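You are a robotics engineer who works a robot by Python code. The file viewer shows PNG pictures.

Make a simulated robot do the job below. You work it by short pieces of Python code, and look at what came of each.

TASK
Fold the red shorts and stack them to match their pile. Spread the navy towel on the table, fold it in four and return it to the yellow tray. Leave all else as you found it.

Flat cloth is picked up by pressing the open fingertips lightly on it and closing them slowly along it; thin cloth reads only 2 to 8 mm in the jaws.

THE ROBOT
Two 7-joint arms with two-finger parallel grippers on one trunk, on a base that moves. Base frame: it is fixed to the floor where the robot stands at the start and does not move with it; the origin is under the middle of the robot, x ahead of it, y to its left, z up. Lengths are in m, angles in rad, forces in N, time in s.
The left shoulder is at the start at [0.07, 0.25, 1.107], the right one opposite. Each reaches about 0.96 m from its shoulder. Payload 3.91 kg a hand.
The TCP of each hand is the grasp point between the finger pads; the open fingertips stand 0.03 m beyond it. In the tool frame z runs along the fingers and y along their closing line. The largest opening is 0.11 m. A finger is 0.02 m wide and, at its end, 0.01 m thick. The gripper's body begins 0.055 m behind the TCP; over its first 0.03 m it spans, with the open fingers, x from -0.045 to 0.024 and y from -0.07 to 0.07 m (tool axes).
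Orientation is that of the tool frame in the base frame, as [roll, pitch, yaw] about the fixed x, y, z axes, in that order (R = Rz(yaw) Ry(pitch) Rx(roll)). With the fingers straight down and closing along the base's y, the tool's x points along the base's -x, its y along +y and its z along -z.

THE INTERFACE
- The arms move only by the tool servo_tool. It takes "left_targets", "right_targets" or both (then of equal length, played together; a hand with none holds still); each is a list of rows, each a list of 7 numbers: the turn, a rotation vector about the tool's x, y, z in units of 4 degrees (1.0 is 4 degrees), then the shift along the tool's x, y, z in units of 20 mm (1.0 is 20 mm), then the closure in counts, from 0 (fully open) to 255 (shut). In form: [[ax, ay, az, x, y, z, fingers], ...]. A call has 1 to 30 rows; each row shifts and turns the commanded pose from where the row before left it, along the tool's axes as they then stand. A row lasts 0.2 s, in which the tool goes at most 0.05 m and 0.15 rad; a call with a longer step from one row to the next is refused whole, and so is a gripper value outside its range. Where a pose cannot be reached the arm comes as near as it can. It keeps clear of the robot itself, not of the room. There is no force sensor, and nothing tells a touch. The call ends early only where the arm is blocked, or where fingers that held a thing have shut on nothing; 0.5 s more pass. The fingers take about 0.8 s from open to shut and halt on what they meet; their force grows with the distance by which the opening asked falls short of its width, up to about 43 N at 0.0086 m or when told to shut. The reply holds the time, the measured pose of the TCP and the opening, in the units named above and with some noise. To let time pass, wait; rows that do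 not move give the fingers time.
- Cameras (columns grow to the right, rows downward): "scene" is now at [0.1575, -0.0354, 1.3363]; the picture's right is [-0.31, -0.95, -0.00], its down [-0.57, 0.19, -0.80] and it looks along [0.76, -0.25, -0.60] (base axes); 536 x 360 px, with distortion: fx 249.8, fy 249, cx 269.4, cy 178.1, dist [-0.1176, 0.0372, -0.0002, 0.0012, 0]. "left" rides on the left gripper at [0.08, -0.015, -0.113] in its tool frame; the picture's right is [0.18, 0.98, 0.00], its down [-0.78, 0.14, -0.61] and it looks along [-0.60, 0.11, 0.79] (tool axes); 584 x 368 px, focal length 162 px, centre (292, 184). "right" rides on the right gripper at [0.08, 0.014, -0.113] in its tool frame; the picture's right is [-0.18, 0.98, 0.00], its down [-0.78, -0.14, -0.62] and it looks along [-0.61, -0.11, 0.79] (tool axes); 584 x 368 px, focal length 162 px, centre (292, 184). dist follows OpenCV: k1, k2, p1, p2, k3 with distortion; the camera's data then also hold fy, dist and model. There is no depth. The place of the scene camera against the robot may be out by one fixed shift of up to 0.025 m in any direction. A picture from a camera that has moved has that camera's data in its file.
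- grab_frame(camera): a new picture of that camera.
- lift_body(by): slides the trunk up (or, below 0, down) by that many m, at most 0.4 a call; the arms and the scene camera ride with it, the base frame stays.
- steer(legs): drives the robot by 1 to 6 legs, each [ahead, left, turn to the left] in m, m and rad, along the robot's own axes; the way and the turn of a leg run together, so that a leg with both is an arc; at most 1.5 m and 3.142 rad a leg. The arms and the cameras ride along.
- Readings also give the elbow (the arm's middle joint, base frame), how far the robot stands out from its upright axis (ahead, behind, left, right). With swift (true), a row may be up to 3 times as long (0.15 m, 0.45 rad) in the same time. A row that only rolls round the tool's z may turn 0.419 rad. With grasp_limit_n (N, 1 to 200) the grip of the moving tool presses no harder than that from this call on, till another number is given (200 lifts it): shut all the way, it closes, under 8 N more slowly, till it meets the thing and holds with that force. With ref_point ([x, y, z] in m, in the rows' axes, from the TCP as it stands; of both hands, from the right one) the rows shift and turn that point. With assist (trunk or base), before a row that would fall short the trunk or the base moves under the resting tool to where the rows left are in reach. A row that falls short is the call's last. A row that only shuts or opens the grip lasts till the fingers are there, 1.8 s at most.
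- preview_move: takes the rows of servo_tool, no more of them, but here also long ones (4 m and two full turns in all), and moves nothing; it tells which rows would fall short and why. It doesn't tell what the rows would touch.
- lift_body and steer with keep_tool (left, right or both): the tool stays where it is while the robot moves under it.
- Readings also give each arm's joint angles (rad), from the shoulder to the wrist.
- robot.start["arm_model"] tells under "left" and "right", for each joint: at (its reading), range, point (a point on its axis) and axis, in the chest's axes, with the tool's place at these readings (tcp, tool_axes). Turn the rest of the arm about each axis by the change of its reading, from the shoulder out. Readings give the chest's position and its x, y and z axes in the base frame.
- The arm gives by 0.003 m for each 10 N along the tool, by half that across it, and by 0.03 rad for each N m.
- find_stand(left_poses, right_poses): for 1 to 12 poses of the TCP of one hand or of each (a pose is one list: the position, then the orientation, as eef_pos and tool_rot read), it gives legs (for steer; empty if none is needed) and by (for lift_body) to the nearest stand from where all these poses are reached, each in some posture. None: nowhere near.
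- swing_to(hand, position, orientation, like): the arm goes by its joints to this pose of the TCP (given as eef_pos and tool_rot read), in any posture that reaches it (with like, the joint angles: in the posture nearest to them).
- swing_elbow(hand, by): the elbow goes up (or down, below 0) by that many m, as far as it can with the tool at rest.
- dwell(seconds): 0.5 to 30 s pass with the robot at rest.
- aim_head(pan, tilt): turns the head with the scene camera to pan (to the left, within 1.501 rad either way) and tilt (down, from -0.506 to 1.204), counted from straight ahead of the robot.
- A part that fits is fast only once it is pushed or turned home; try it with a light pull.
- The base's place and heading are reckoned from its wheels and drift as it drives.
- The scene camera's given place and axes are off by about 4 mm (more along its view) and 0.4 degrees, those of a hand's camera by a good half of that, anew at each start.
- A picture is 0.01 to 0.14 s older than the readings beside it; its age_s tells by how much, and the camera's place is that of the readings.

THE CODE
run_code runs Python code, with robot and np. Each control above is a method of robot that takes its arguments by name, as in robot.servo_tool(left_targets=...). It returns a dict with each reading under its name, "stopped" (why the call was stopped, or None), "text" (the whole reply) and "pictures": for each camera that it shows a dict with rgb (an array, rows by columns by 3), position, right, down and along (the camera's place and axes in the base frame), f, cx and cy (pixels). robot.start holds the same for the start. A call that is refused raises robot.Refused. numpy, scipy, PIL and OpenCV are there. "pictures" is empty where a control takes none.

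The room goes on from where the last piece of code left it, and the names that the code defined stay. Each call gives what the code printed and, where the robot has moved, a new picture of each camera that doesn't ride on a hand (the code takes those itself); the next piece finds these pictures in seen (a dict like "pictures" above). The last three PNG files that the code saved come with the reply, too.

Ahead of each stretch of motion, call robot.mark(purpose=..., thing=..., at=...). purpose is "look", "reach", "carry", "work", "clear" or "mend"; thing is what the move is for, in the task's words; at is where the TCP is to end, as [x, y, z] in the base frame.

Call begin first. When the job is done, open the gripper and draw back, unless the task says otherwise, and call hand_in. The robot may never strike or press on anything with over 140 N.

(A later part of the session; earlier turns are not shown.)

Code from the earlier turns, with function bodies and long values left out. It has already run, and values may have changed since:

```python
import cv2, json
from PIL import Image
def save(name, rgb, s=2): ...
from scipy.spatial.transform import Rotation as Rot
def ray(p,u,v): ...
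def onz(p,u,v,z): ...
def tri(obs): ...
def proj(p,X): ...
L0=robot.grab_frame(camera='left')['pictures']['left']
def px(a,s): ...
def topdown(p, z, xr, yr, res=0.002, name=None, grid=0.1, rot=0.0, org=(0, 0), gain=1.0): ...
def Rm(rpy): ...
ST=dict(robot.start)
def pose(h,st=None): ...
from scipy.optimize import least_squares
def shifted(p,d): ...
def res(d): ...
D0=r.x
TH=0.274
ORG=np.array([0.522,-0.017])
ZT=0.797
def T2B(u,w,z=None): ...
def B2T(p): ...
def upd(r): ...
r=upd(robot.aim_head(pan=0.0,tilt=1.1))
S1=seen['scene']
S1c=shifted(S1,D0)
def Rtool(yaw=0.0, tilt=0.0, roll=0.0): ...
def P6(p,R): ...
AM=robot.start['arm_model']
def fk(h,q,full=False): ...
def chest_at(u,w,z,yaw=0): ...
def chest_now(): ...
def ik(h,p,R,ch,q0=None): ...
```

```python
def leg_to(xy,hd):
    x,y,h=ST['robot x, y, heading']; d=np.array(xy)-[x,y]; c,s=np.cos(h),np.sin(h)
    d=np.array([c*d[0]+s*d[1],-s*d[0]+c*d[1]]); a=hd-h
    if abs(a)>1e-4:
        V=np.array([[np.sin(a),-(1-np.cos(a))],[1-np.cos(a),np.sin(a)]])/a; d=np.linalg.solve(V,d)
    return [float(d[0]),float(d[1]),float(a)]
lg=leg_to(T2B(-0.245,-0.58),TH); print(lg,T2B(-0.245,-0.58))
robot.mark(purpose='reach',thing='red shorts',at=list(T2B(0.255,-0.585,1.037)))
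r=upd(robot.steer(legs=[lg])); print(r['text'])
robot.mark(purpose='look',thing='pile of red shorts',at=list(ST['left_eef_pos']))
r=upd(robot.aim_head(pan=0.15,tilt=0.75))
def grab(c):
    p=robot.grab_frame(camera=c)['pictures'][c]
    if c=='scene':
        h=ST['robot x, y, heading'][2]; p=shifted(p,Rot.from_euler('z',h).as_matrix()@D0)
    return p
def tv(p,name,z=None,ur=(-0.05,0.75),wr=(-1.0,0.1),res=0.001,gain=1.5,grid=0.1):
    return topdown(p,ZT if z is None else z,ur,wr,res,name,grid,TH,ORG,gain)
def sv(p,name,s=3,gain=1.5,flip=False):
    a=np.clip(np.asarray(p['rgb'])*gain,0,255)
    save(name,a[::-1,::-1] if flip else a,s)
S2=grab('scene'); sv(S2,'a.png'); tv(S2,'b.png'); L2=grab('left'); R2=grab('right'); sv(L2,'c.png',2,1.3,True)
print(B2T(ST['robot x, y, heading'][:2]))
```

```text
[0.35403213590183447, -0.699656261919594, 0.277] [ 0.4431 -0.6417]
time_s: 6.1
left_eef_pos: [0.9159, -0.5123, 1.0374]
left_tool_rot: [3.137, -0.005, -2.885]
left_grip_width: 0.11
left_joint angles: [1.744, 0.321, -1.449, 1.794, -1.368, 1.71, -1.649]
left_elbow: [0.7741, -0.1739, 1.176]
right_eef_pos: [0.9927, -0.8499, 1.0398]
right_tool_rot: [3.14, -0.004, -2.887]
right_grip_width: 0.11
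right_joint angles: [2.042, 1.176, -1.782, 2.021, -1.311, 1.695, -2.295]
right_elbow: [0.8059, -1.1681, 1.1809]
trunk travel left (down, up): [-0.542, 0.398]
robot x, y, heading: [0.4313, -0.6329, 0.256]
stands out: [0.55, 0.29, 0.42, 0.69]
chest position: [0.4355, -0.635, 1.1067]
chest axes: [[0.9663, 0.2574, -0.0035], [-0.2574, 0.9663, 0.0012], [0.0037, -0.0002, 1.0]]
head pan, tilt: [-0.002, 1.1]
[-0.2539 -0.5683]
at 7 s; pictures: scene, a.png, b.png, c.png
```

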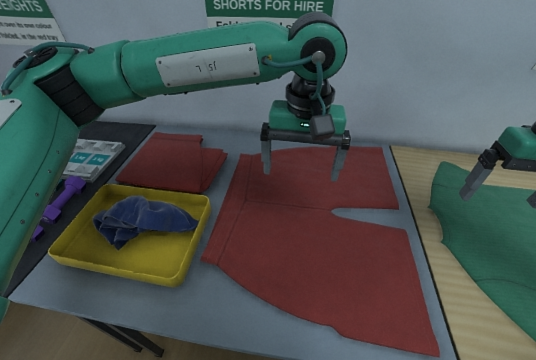

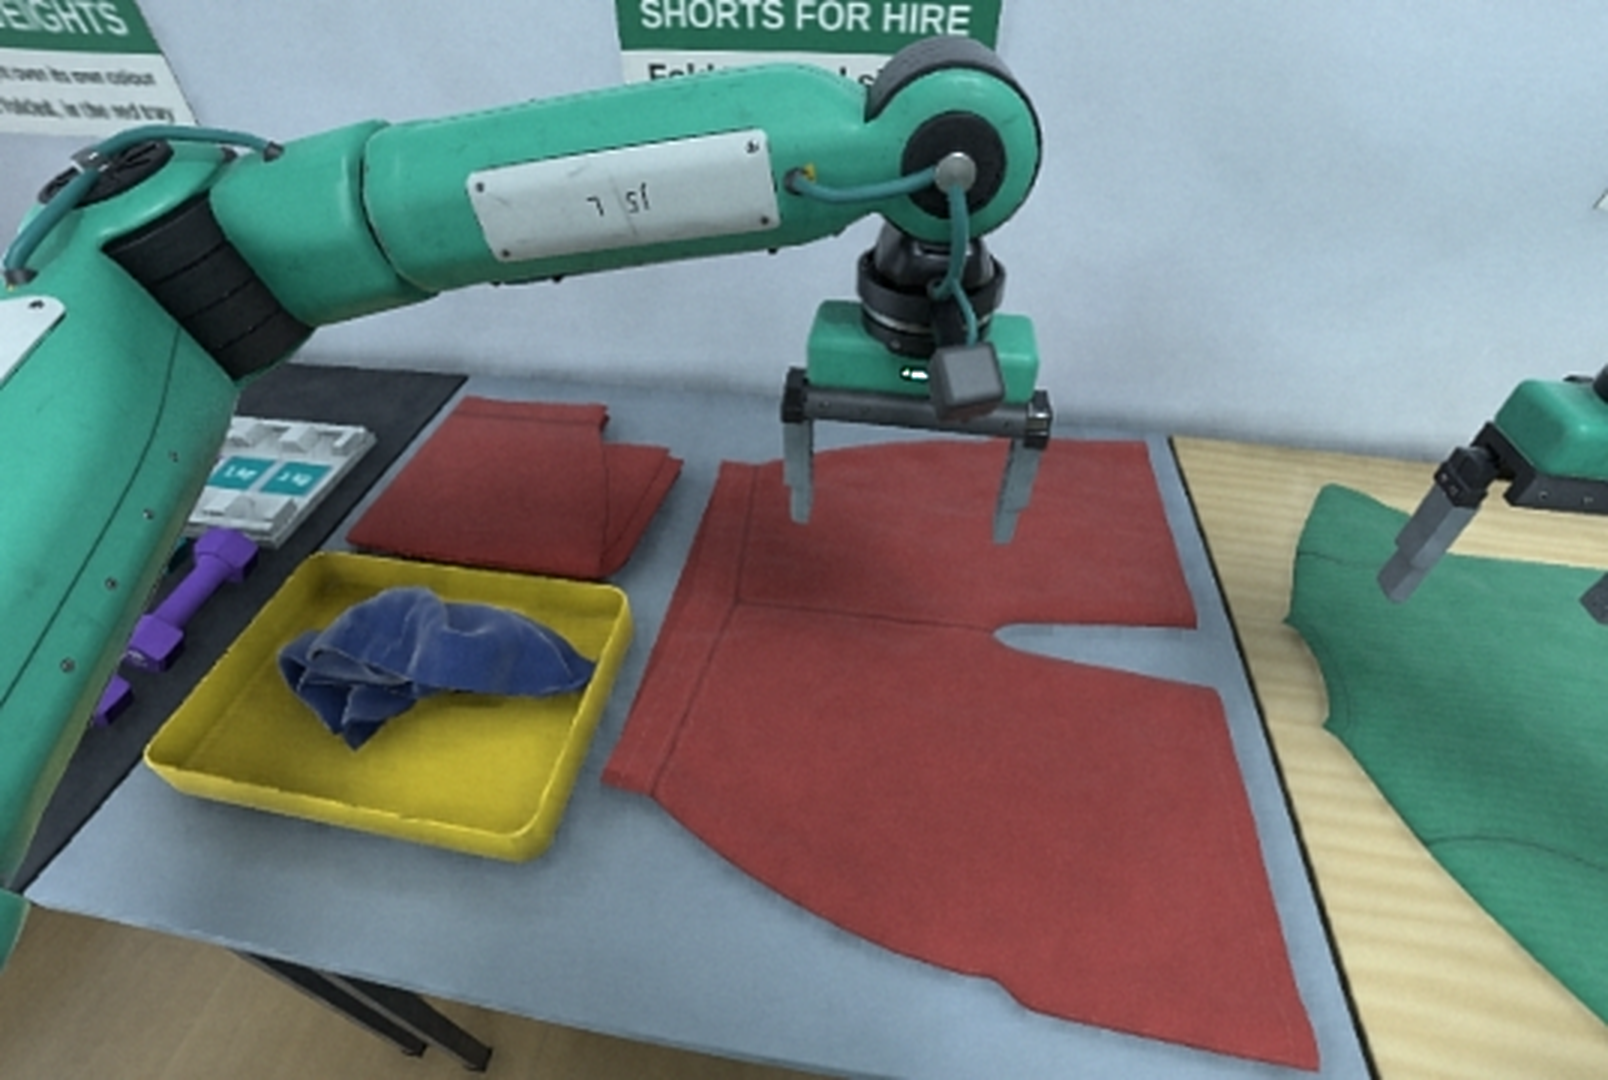

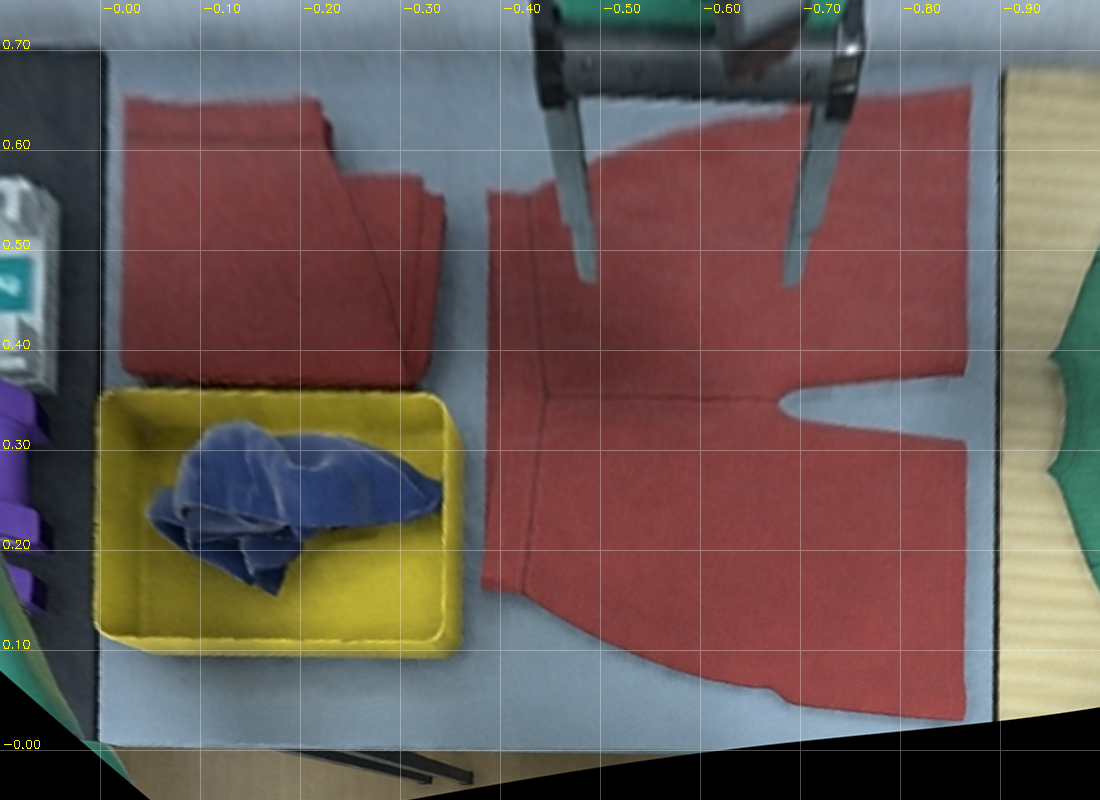

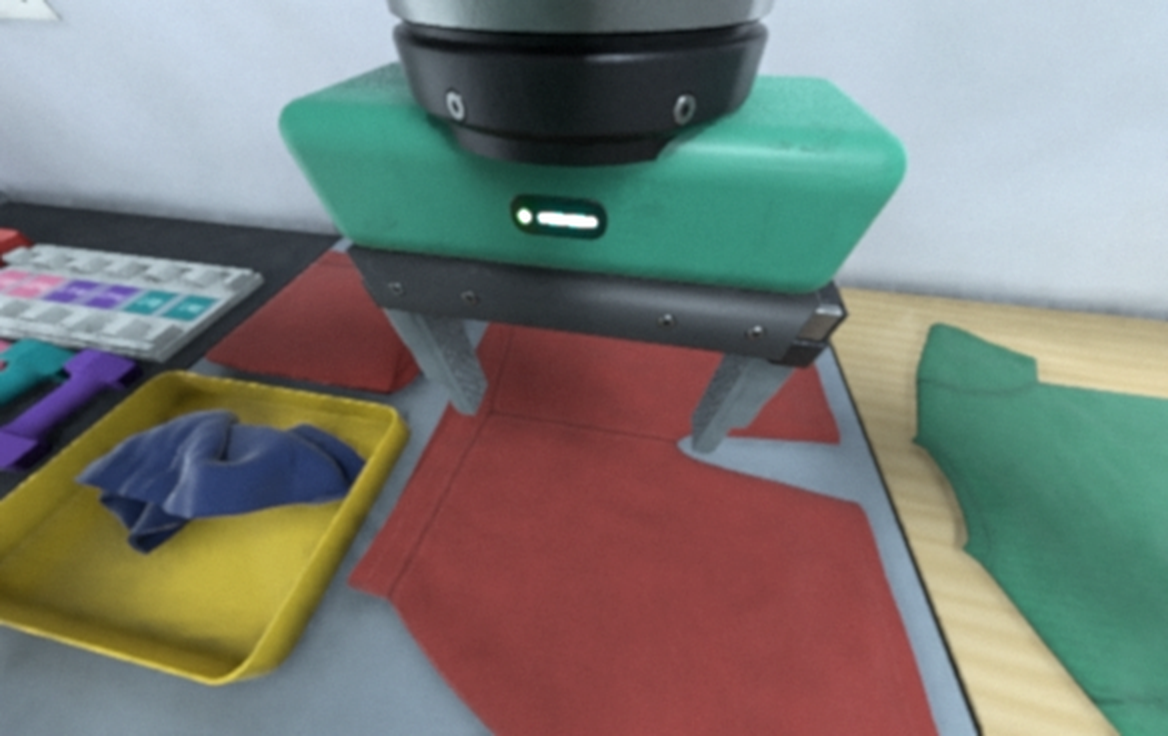

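```python
def grabn(c,n=6):
    ps=[grab(c) for _ in range(n)]
    q=dict(ps[-1]); q['rgb']=np.mean([np.asarray(p['rgb'],float) for p in ps],0)
    for k in ('position','right','down','along'): q[k]=np.mean([p[k] for p in ps],0)
    return q
def crop(p,box,s,name=None,gain=1.6,flip=False,gam=1.0):
    x0,y0,x1,y1=box
    a=np.asarray(p['rgb'],np.float32)[y0:y1,x0:x1]
    a=cv2.resize(a,None,fx=s,fy=s,interpolation=cv2.INTER_CUBIC)
    a=(255*np.clip(a*gain/255,0,1)**gam).astype(np.uint8)
    if flip: a=a[::-1,::-1]
    if name: Image.fromarray(a).save(name)
    return a
S2=grabn('scene',8); L2=grabn('left',8); R2=grabn('right',4)
crop(S2,(100,120,250,210),10,'a.png',2.0)
crop(L2,(350,150,500,260),8,'b.png',1.8,True)
sv(R2,'c.png',2,1.3,True)
```

```text
at 7 s; pictures: a.png, b.png, c.png
```

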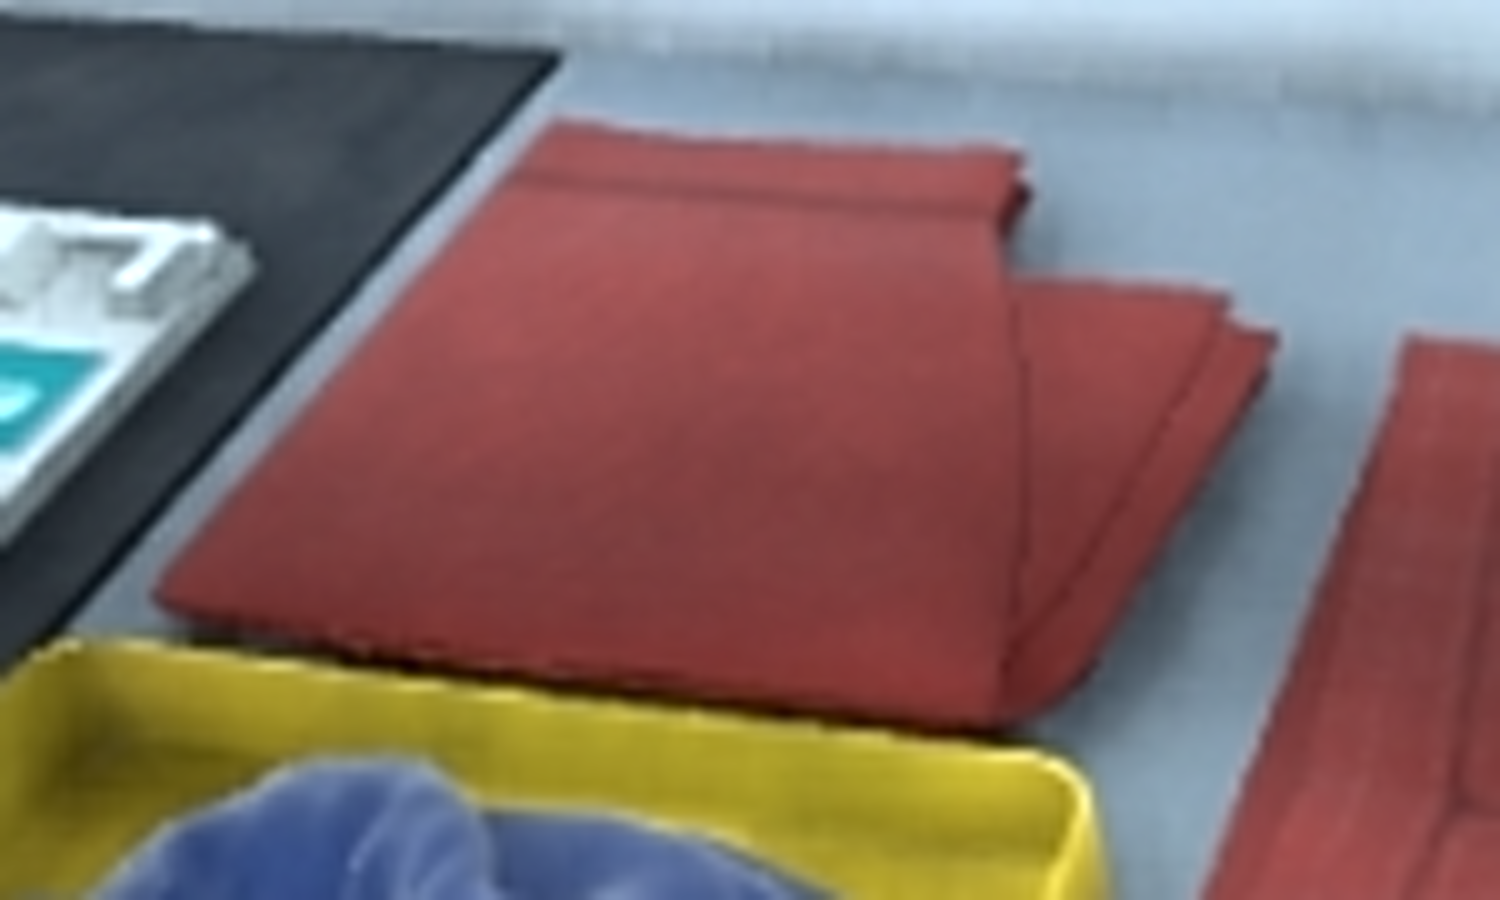

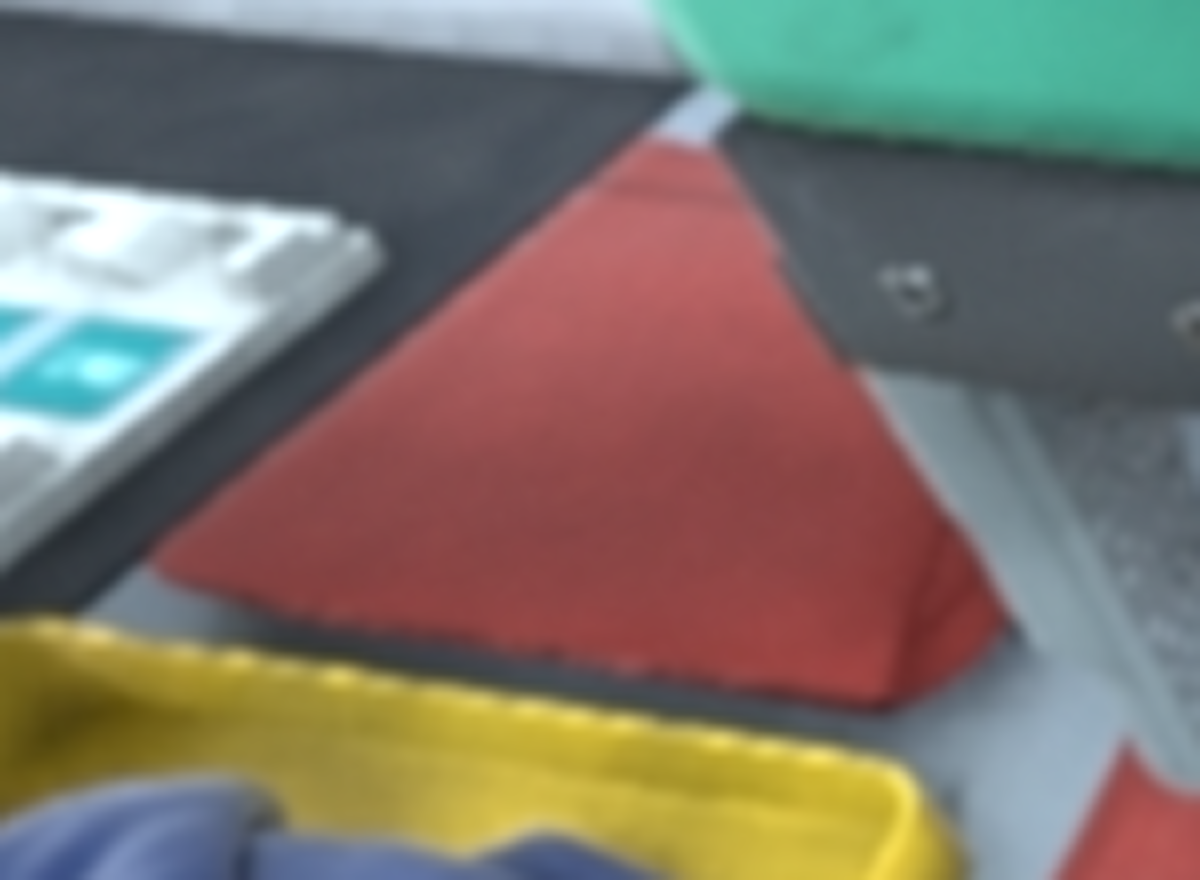

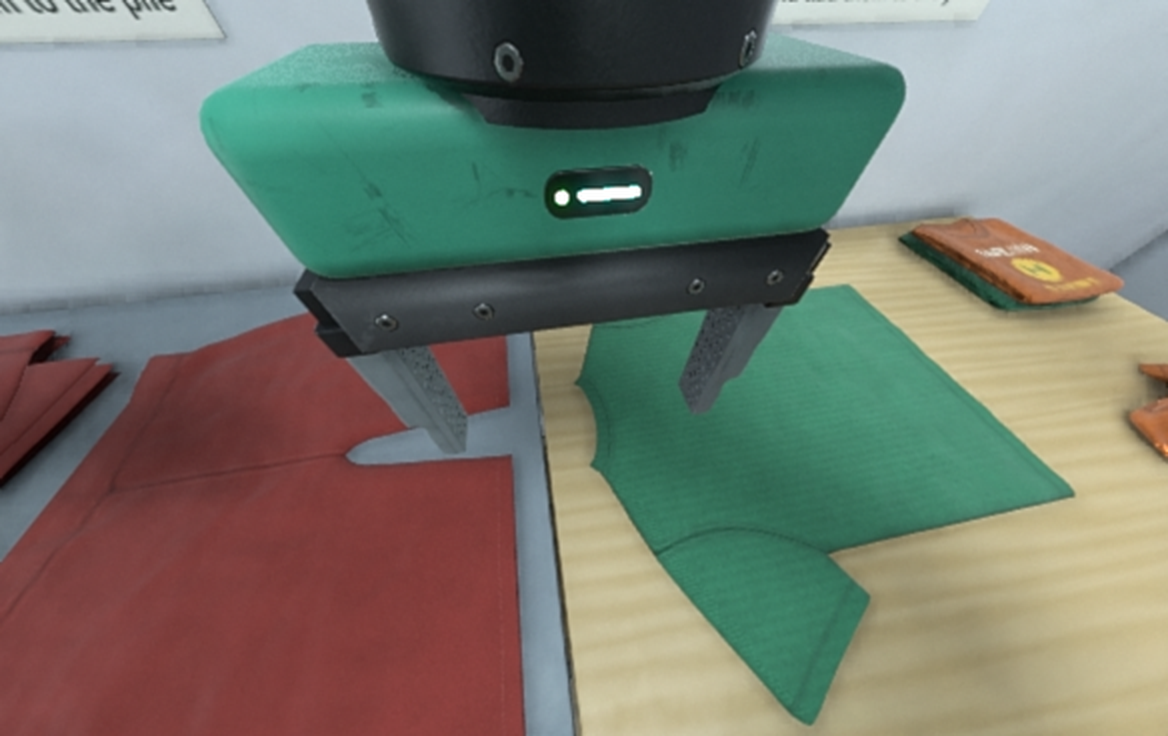

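```python
def cp(box,s,pt,flip=False):
    x0,y0,x1,y1=box; u,v=pt
    if flip: u=(x1-x0)*s-1-u; v=(y1-y0)*s-1-v
    return (x0+(u+.5)/s-.5,y0+(v+.5)/s-.5)
FH=(0,0,584,368); FS=(0,0,536,360)
def t3(n,obs):
    X,e=tri(obs); print(n,B2T(X),e); return X
bs=(100,120,250,210); bl=(350,150,500,260)
t3('pile near-left',[(S2,*cp(bs,10,(152,598))),(L2,*cp(bl,8,(147,568),True))])
t3('pile near-right',[(S2,*cp(bs,10,(1003,715))),(L2,*cp(bl,8,(885,700),True))])
t3('pile far-left',[(S2,*cp(bs,10,(553,120))),(L2,*cp(bl,8,(648,133),True))])
t3('pile waist right',[(S2,*cp(bs,10,(1023,150))),(R2,*cp(FH,2,(55,331),True))])
t3('pile hem1',[(S2,*cp(bs,10,(1228,292))),(R2,*cp(FH,2,(99,358),True))])
t3('pile hem2',[(S2,*cp(bs,10,(1280,335))),(R2,*cp(FH,2,(112,367),True))])
t3('crotch',[(S2,*cp(FS,3,(994,635))),(L2,*cp(FH,2,(679,445),True)),(R2,*cp(FH,2,(346,456),True))])
t3('seam',[(S2,*cp(FS,3,(737,601))),(L2,*cp(FH,2,(493,412),True)),(R2,*cp(FH,2,(112,491),True))])
t3('near in hem',[(S2,*cp(FS,3,(1217,689))),(L2,*cp(FH,2,(864,505),True)),(R2,*cp(FH,2,(512,456),True))])
t3('far in hem',[(S2,*cp(FS,3,(1196,627))),(L2,*cp(FH,2,(840,442),True)),(R2,*cp(FH,2,(510,407),True))])
t3('near waist',[(S2,*cp(FS,3,(602,778))),(L2,*cp(FH,2,(348,582),True))])
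t3('far waist',[(S2,*cp(FS,3,(720,462))),(R2,*cp(FH,2,(151,356),True))])
t3('tray FR',[(S2,*cp(FS,3,(528,832))),(L2,*cp(FH,2,(236,675),True))])
crop(R2,(490,110,584,220),10,'a.png',1.8,True)
tv(S2,'b.png',z=ZT+0.025,ur=(0.25,0.75),wr=(-0.5,0.05),res=0.0005,grid=0.05,gain=1.9);
```

```text
pile near-left [ 0.3543 -0.0536  0.8222] [0.0026, 0.0026]
pile near-right [ 0.3419 -0.3275  0.8258] [0.0024, 0.0024]
pile far-left [ 0.6211 -0.0474  0.8159] [0.0022, 0.0022]
pile waist right [ 0.6142 -0.2364  0.8212] [0.0017, 0.0017]
pile hem1 [ 0.5447 -0.3315  0.8195] [0.0008, 0.0008]
pile hem2 [ 0.5276 -0.3534  0.8164] [0.0012, 0.0012]
crotch [ 0.3395 -0.6786  0.8022] [0.0015, 0.0035, 0.0026]
seam [ 0.3447 -0.4524  0.8068] [0.003, 0.0044, 0.0021]
near in hem [ 0.3022 -0.8627  0.8038] [0.0012, 0.0032, 0.0024]
far in hem [ 0.3725 -0.8633  0.7991] [0.0024, 0.0019, 0.001]
near waist [ 0.1558 -0.389   0.8141] [0.0008, 0.0008]
far waist [ 0.5387 -0.3908  0.8127] [0.0018, 0.0018]
tray FR [ 0.0952 -0.3643  0.8453] [0.0004, 0.0004]
at 7 s; pictures: a.png, b.png
```

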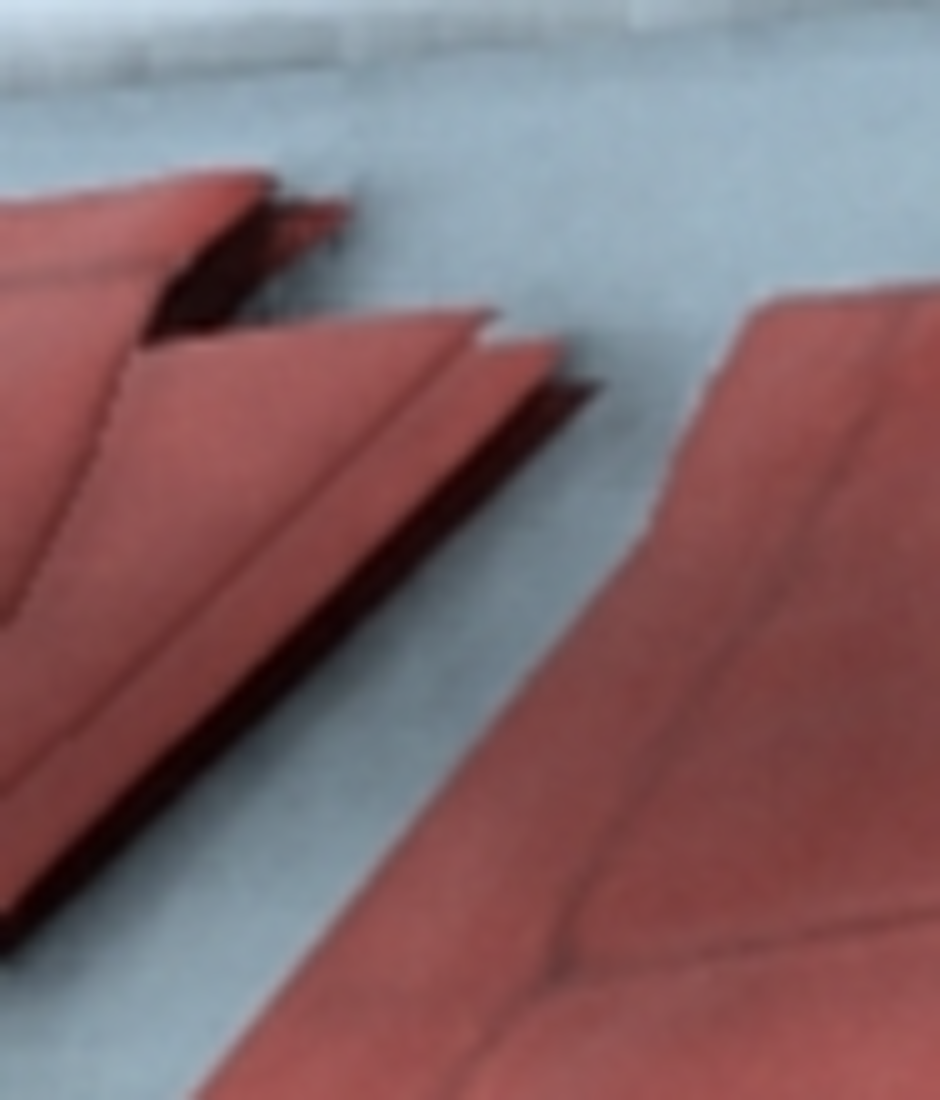

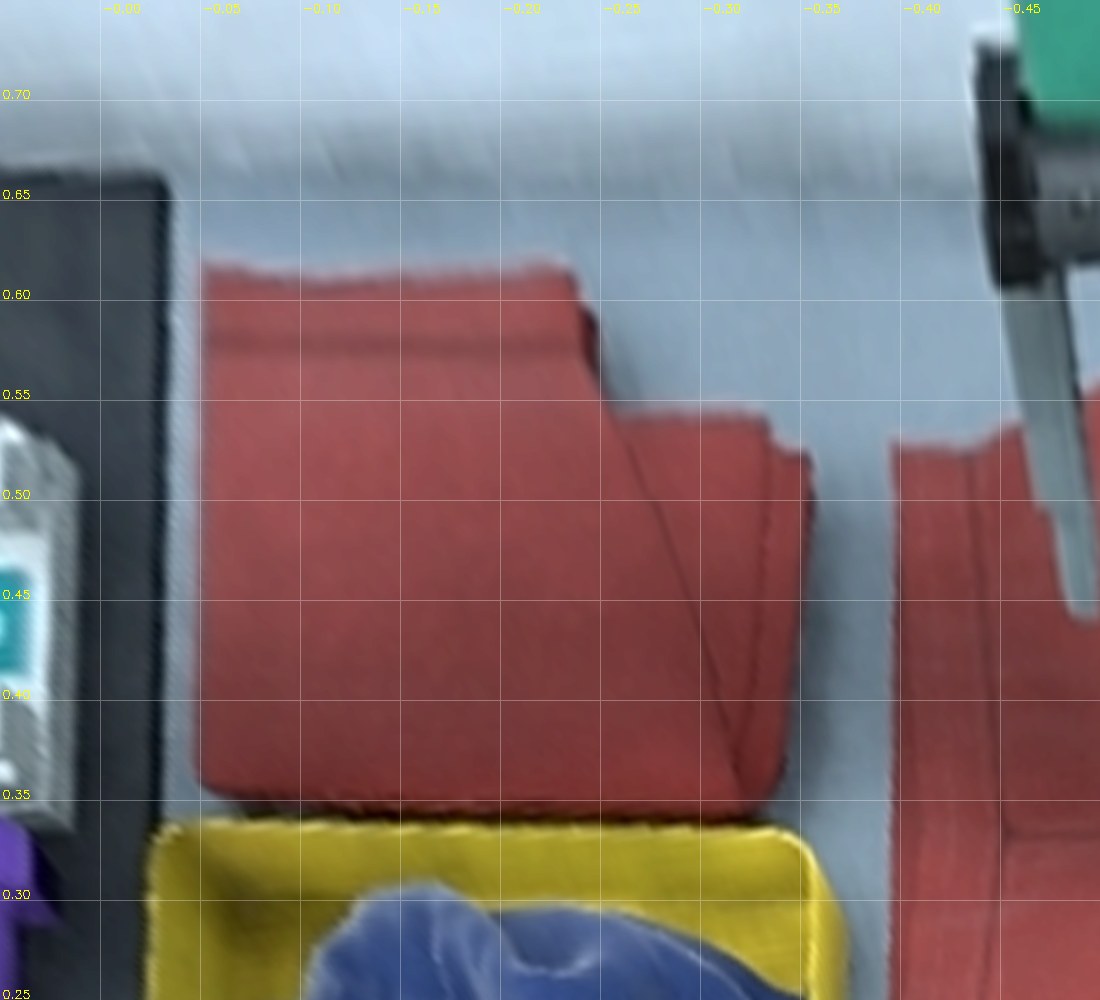

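```python
from scipy.spatial.transform import Slerp
from scipy.interpolate import PchipInterpolator
ZT=0.799
CMD={h:pose(h) for h in ('left','right')}; GR={'left':0.0,'right':0.0}
def resync(hs=('left','right')):
    for h in hs: CMD[h]=pose(h)
def cnt(w): return float(np.clip(255*(1-w/0.11),0,255))
def to_rows(h,seq,start=None):
    p,R=start or CMD[h]; rows=[]
    for P,Rn,g in seq:
        rv=Rot.from_matrix(R.T@Rn).as_rotvec(); d=R.T@(P-p)
        rows.append([float(x) for x in np.r_[np.degrees(rv)/4,d/0.02,g]]); p,R=P,Rn
    return rows
def path(h,wps,n,ease=True,ts=None,start=None):
    # smooth path from the commanded pose through waypoints (p,R,grip counts)
    p0,R0,g0=start or (*CMD[h],GR[h])
    W=[(p0,R0,g0)]+[(np.array(p,float),R,g) for p,R,g in wps]
    if ts is None:
        d=[max(np.linalg.norm(b[0]-a[0]),0.3*Rot.from_matrix(a[1].T@b[1]).magnitude(),1e-4) for a,b in zip(W,W[1:])]
        ts=np.r_[0,np.cumsum(d)]/np.sum(d)
    else: ts=np.r_[0,ts]
    s=np.arange(1,n+1)/n
    if ease: s=0.45*s+0.55*(0.5-0.5*np.cos(np.pi*s))
    s=np.clip(s,0,1); ts[-1]=1
    P=PchipInterpolator(ts,np.array([w[0] for w in W]))(s)
    Rs=Slerp(ts,Rot.from_matrix([w[1] for w in W]))(s).as_matrix()
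    G=np.interp(s,ts,[w[2] for w in W])
    return [(P[i],Rs[i],float(G[i])) for i in range(n)]
def rep(hs=('left','right')):
    for h in hs:
        p,R=pose(h); e=p-CMD[h][0]
        print(h,'T',B2T(p),'err',Rot.from_euler('z',-TH).apply(e),'rot err %.3f'%Rot.from_matrix(R.T@CMD[h][1]).magnitude(),'w',ST[h+'_grip_width'],'q',ST[h+'_joint angles'],'elb',B2T(ST[h+'_elbow']))
def prev(**seqs):
    kw={h+'_targets':to_rows(h,s) for h,s in seqs.items()}
    for h in seqs:
        a=np.array(kw[h+'_targets']); print(h,'max step %.3f m %.3f rad'%(np.linalg.norm(a[:,3:6],axis=1).max()*.02,np.radians(4*np.linalg.norm(a[:,:3],axis=1).max())))
    t=robot.preview_move(**kw)['text']; print(t); return t
def go(left=None,right=None,quiet=False,**kw):
    seqs={h:s for h,s in (('left',left),('right',right)) if s is not None}
    a={h+'_targets':to_rows(h,s) for h,s in seqs.items()}
    r=upd(robot.servo_tool(**a,**kw))
    for h,s in seqs.items():
        CMD[h]=(s[-1][0],s[-1][1]); GR[h]=s[-1][2]
    if r['stopped']: print(r['text']); resync(seqs.keys())
    if not quiet: print('t',ST['time_s'],'chest z',ST['chest position'][2]); rep(seqs.keys())
    return r
def tip(u,w,z,R):
    # TCP such that the fingertips' middle is over (u,w) and their lowest edge at height z
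    p=T2B(u,w,z)-0.03*R[:,2]; p[2]+=0.01*abs(R[2,0]); return p
def mark(purpose,thing,p): robot.mark(purpose=purpose,thing=thing,at=[float(x) for x in p])
tv(S2,'b.png',z=0.803,ur=(-0.02,0.72),wr=(-0.95,-0.33),res=0.0007,grid=0.05,gain=1.8)
ch=chest_now()
for t in (0.2,0.3,0.4,0.5,0.6):
    R=Rtool(0,t); q,e,er=ik('right',tip(.635,-.83,ZT,R),R,ch); q2,e2,er2=ik('left',tip(.53,-.425,ZT,R),R,ch)
    print(t,q,round(e,4),q2,round(e2,4))
for t in (0.0,0.3,0.5,0.7):
    R=Rtool(0,t); q,e,er=ik('right',tip(.045,-.83,ZT+.02,R),R,ch); q2,e2,er2=ik('left',tip(.165,-.425,ZT+.02,R),R,ch)
    print(t,q,round(e,4),q2,round(e2,4))
```

```text
0.2 [ 1.4639  0.1405 -1.6441  0.3032 -1.5597  1.2213 -2.972 ] 0.0126 [ 1.4898  0.3747 -1.6776  1.0795 -1.7114  1.2667 -2.3874] 0.0
0.3 [ 1.4902  0.1772 -1.8127  0.3831 -1.4221  1.1072 -2.9383] 0.0002 [ 1.4976  0.4189 -1.704   1.1863 -1.7992  1.1885 -2.2928] 0.0
0.4 [ 1.5123  0.2937 -1.8339  0.6349 -1.5215  0.9828 -2.7695] 0.0001 [ 1.503   0.4558 -1.7308  1.2793 -1.9039  1.1192 -2.1924] 0.0
0.5 [ 1.524   0.3655 -1.8579  0.7933 -1.6303  0.8728 -2.6293] 0.0001 [ 1.5033  0.4868 -1.7541  1.3603 -2.0271  1.0627 -2.0857] 0.0
0.6 [ 1.5287  0.4187 -1.879   0.9125 -1.7657  0.7757 -2.4836] 0.0 [ 1.495   0.5131 -1.7698  1.43   -2.1685  1.0225 -1.9754] 0.0
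0.0 [ 1.8069  1.1035 -2.1338  2.4833 -1.7184  1.2852 -1.7928] 0.0329 [ 1.4665  0.777  -1.6692  2.2544 -1.7372  1.4855 -1.6398] 0.0
0.3 [ 1.9573  1.037  -2.3839  2.4833 -2.0019  1.1017 -1.6578] 0.0806 [ 1.4488  0.7843 -1.7145  2.4249 -2.1004  1.5195 -1.4509] 0.0
0.5 [ 1.9242  1.0162 -2.4907  2.4833 -2.354   1.034  -1.4794] 0.1132 [ 1.4894  0.7414 -1.8453  2.4833 -2.3449  1.5446 -1.3104] 0.0092
0.7 [-0.5106  0.3211  0.0794  2.4833 -2.8323  1.2358 -2.972 ] 0.1391 [ 1.5841  0.6181 -2.0721  2.4833 -2.5803  1.5772 -1.0998] 0.0289
at 7 s; pictures: b.png
```

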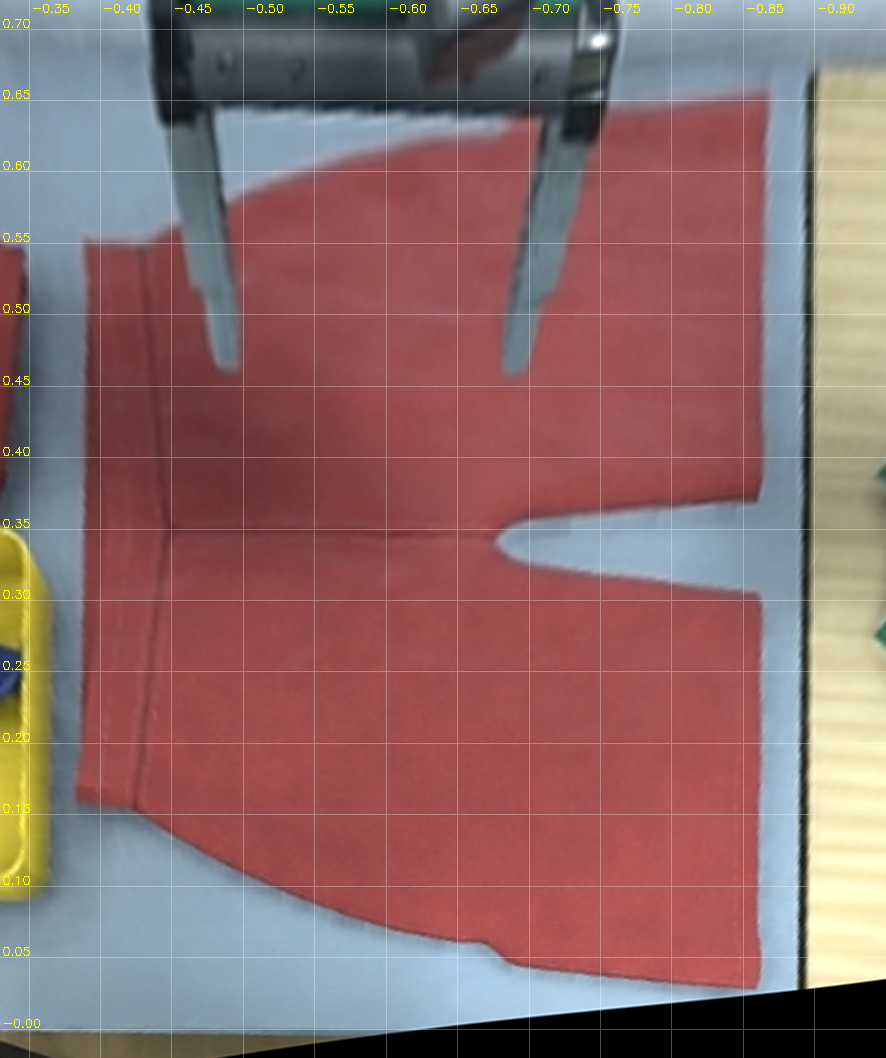

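```python
resync()
RL=Rtool(0,0.25); RR=Rtool(0,0.42)
gl=tip(.525,-.43,ZT+.05,RL); gr=tip(.625,-.825,ZT+.05,RR)
sl=path('left',[(tip(.42,-.48,ZT+.15,RL),Rtool(0,0.18),cnt(.08)),(gl,RL,cnt(.06))],13)
sr=path('right',[(tip(.48,-.86,ZT+.15,RR),Rtool(0,0.3),cnt(.08)),(gr,RR,cnt(.06))],13)
if 'every row' in prev(left=sl,right=sr):
    mark('reach','far waist corner and far hem corner of the red shorts',gl)
    go(sl,sr)
    L3=grabn('left'); R3=grabn('right'); S3=grabn('scene')
    sv(L3,'a.png',2.5,1.5,True); sv(R3,'b.png',2.5,1.5,True); sv(S3,'c.png',2.5)
```

```text
left max step 0.035 m 0.033 rad
right max step 0.043 m 0.052 rad
every row is in reach
t 11.6 chest z 1.1066
left T [ 0.5166 -0.4291  0.8815] err [-0.001   0.0009  0.001 ] rot err 0.003 w 0.059 q [1.52, 0.429, -1.587, 1.215, -1.787, 1.346, -2.32] elb [ 0.192  -0.1775  1.088 ]
right T [ 0.6112 -0.8255  0.882 ] err [-0.0015 -0.0005  0.0015] rot err 0.004 w 0.059 q [1.585, 0.391, -1.773, 0.846, -1.625, 1.052, -2.649] elb [ 0.187  -0.9607  1.108 ]
at 12 s; pictures: scene, a.png, b.png, c.png
```

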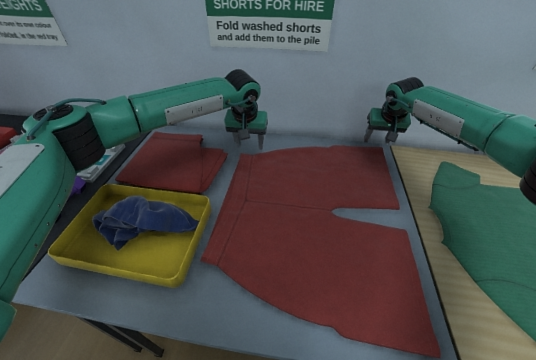

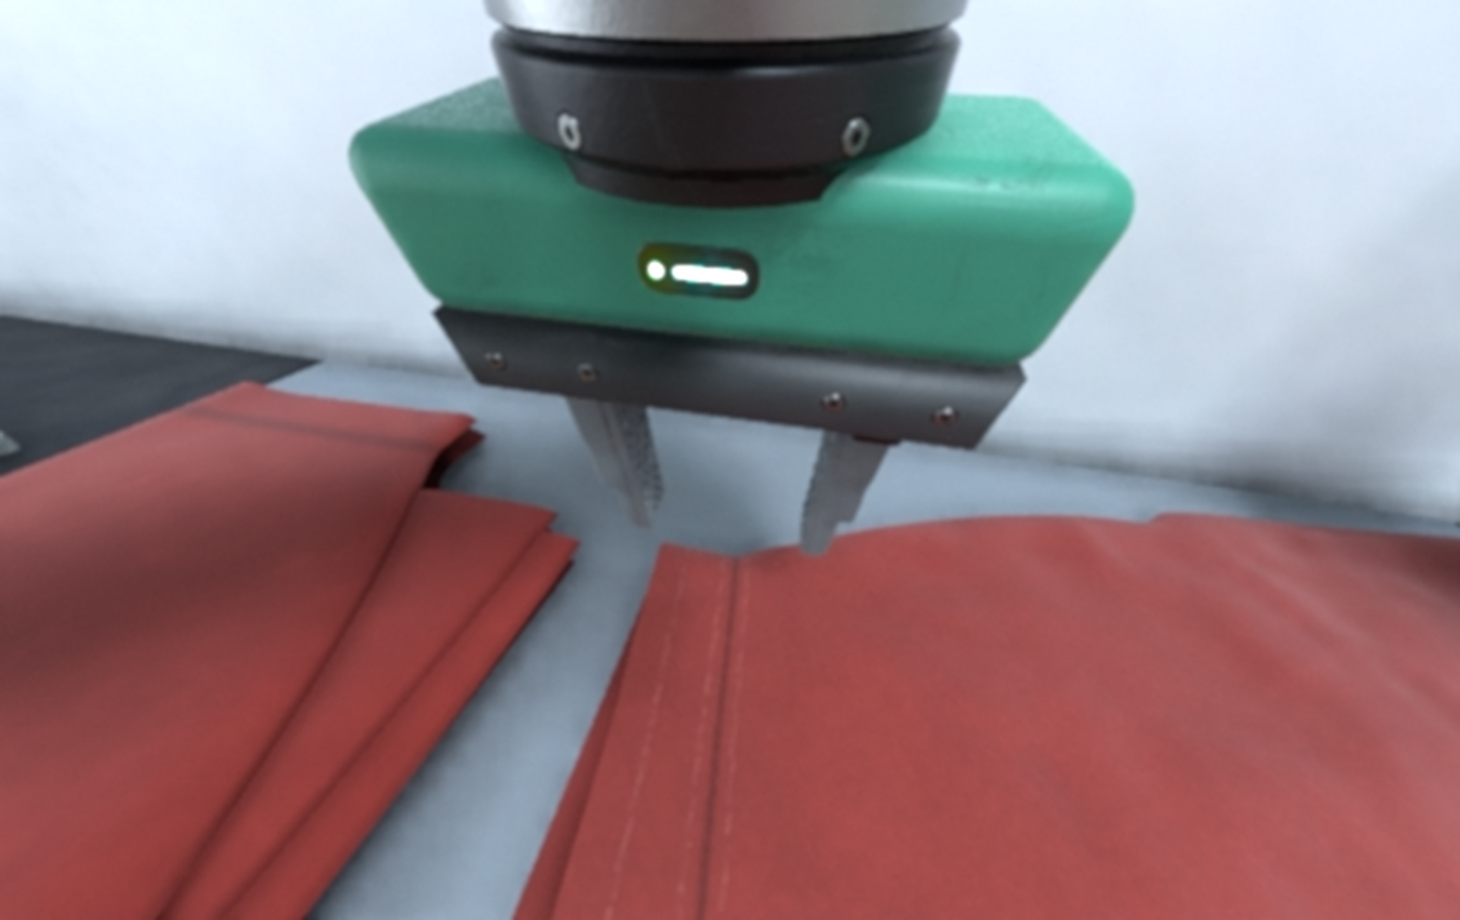

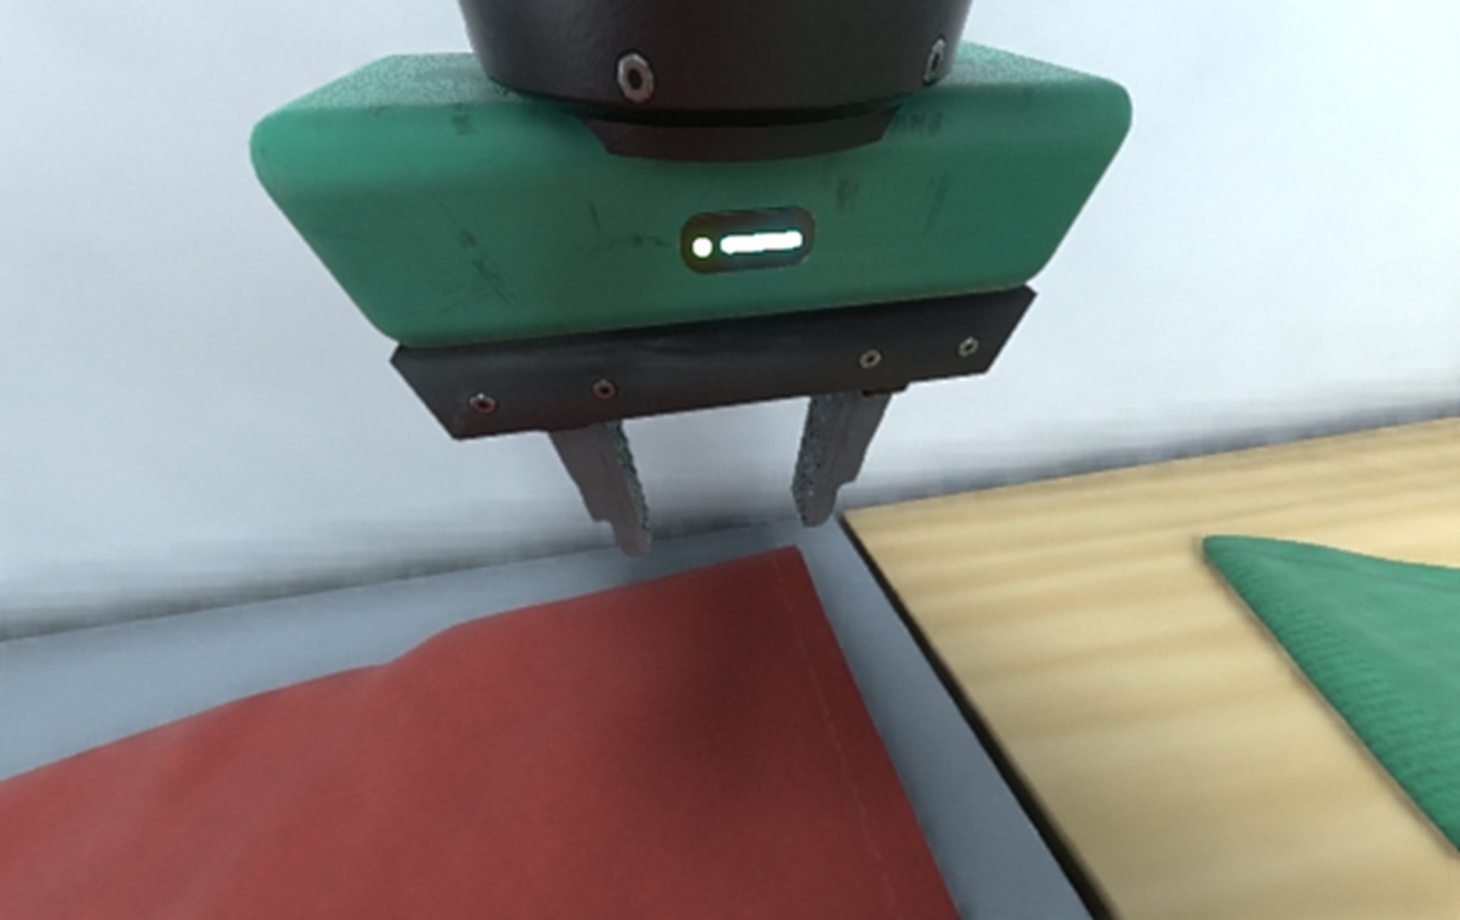

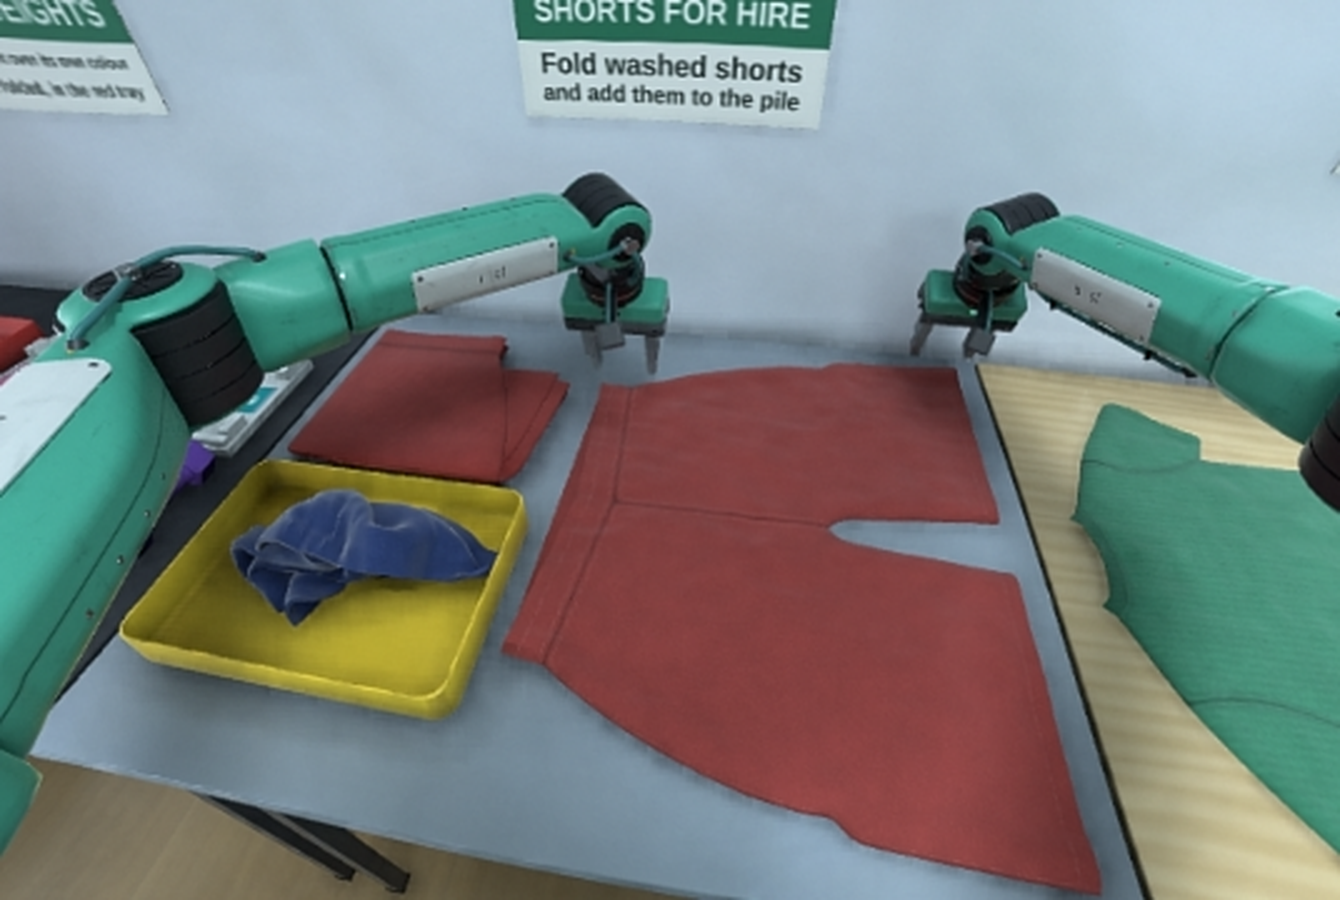

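```python
L3=grabn('left',12)
b=(330,100,450,230)
crop(L3,b,9,'a.png',1.6,True,0.65)
crop(R2,(490,140,584,250),10,'b.png',1.8,True,0.55)
crop(S1c,(235,0,345,45),12,'c.png',2.0,False,0.6)
```

```text
at 12 s; pictures: a.png, b.png, c.png
```

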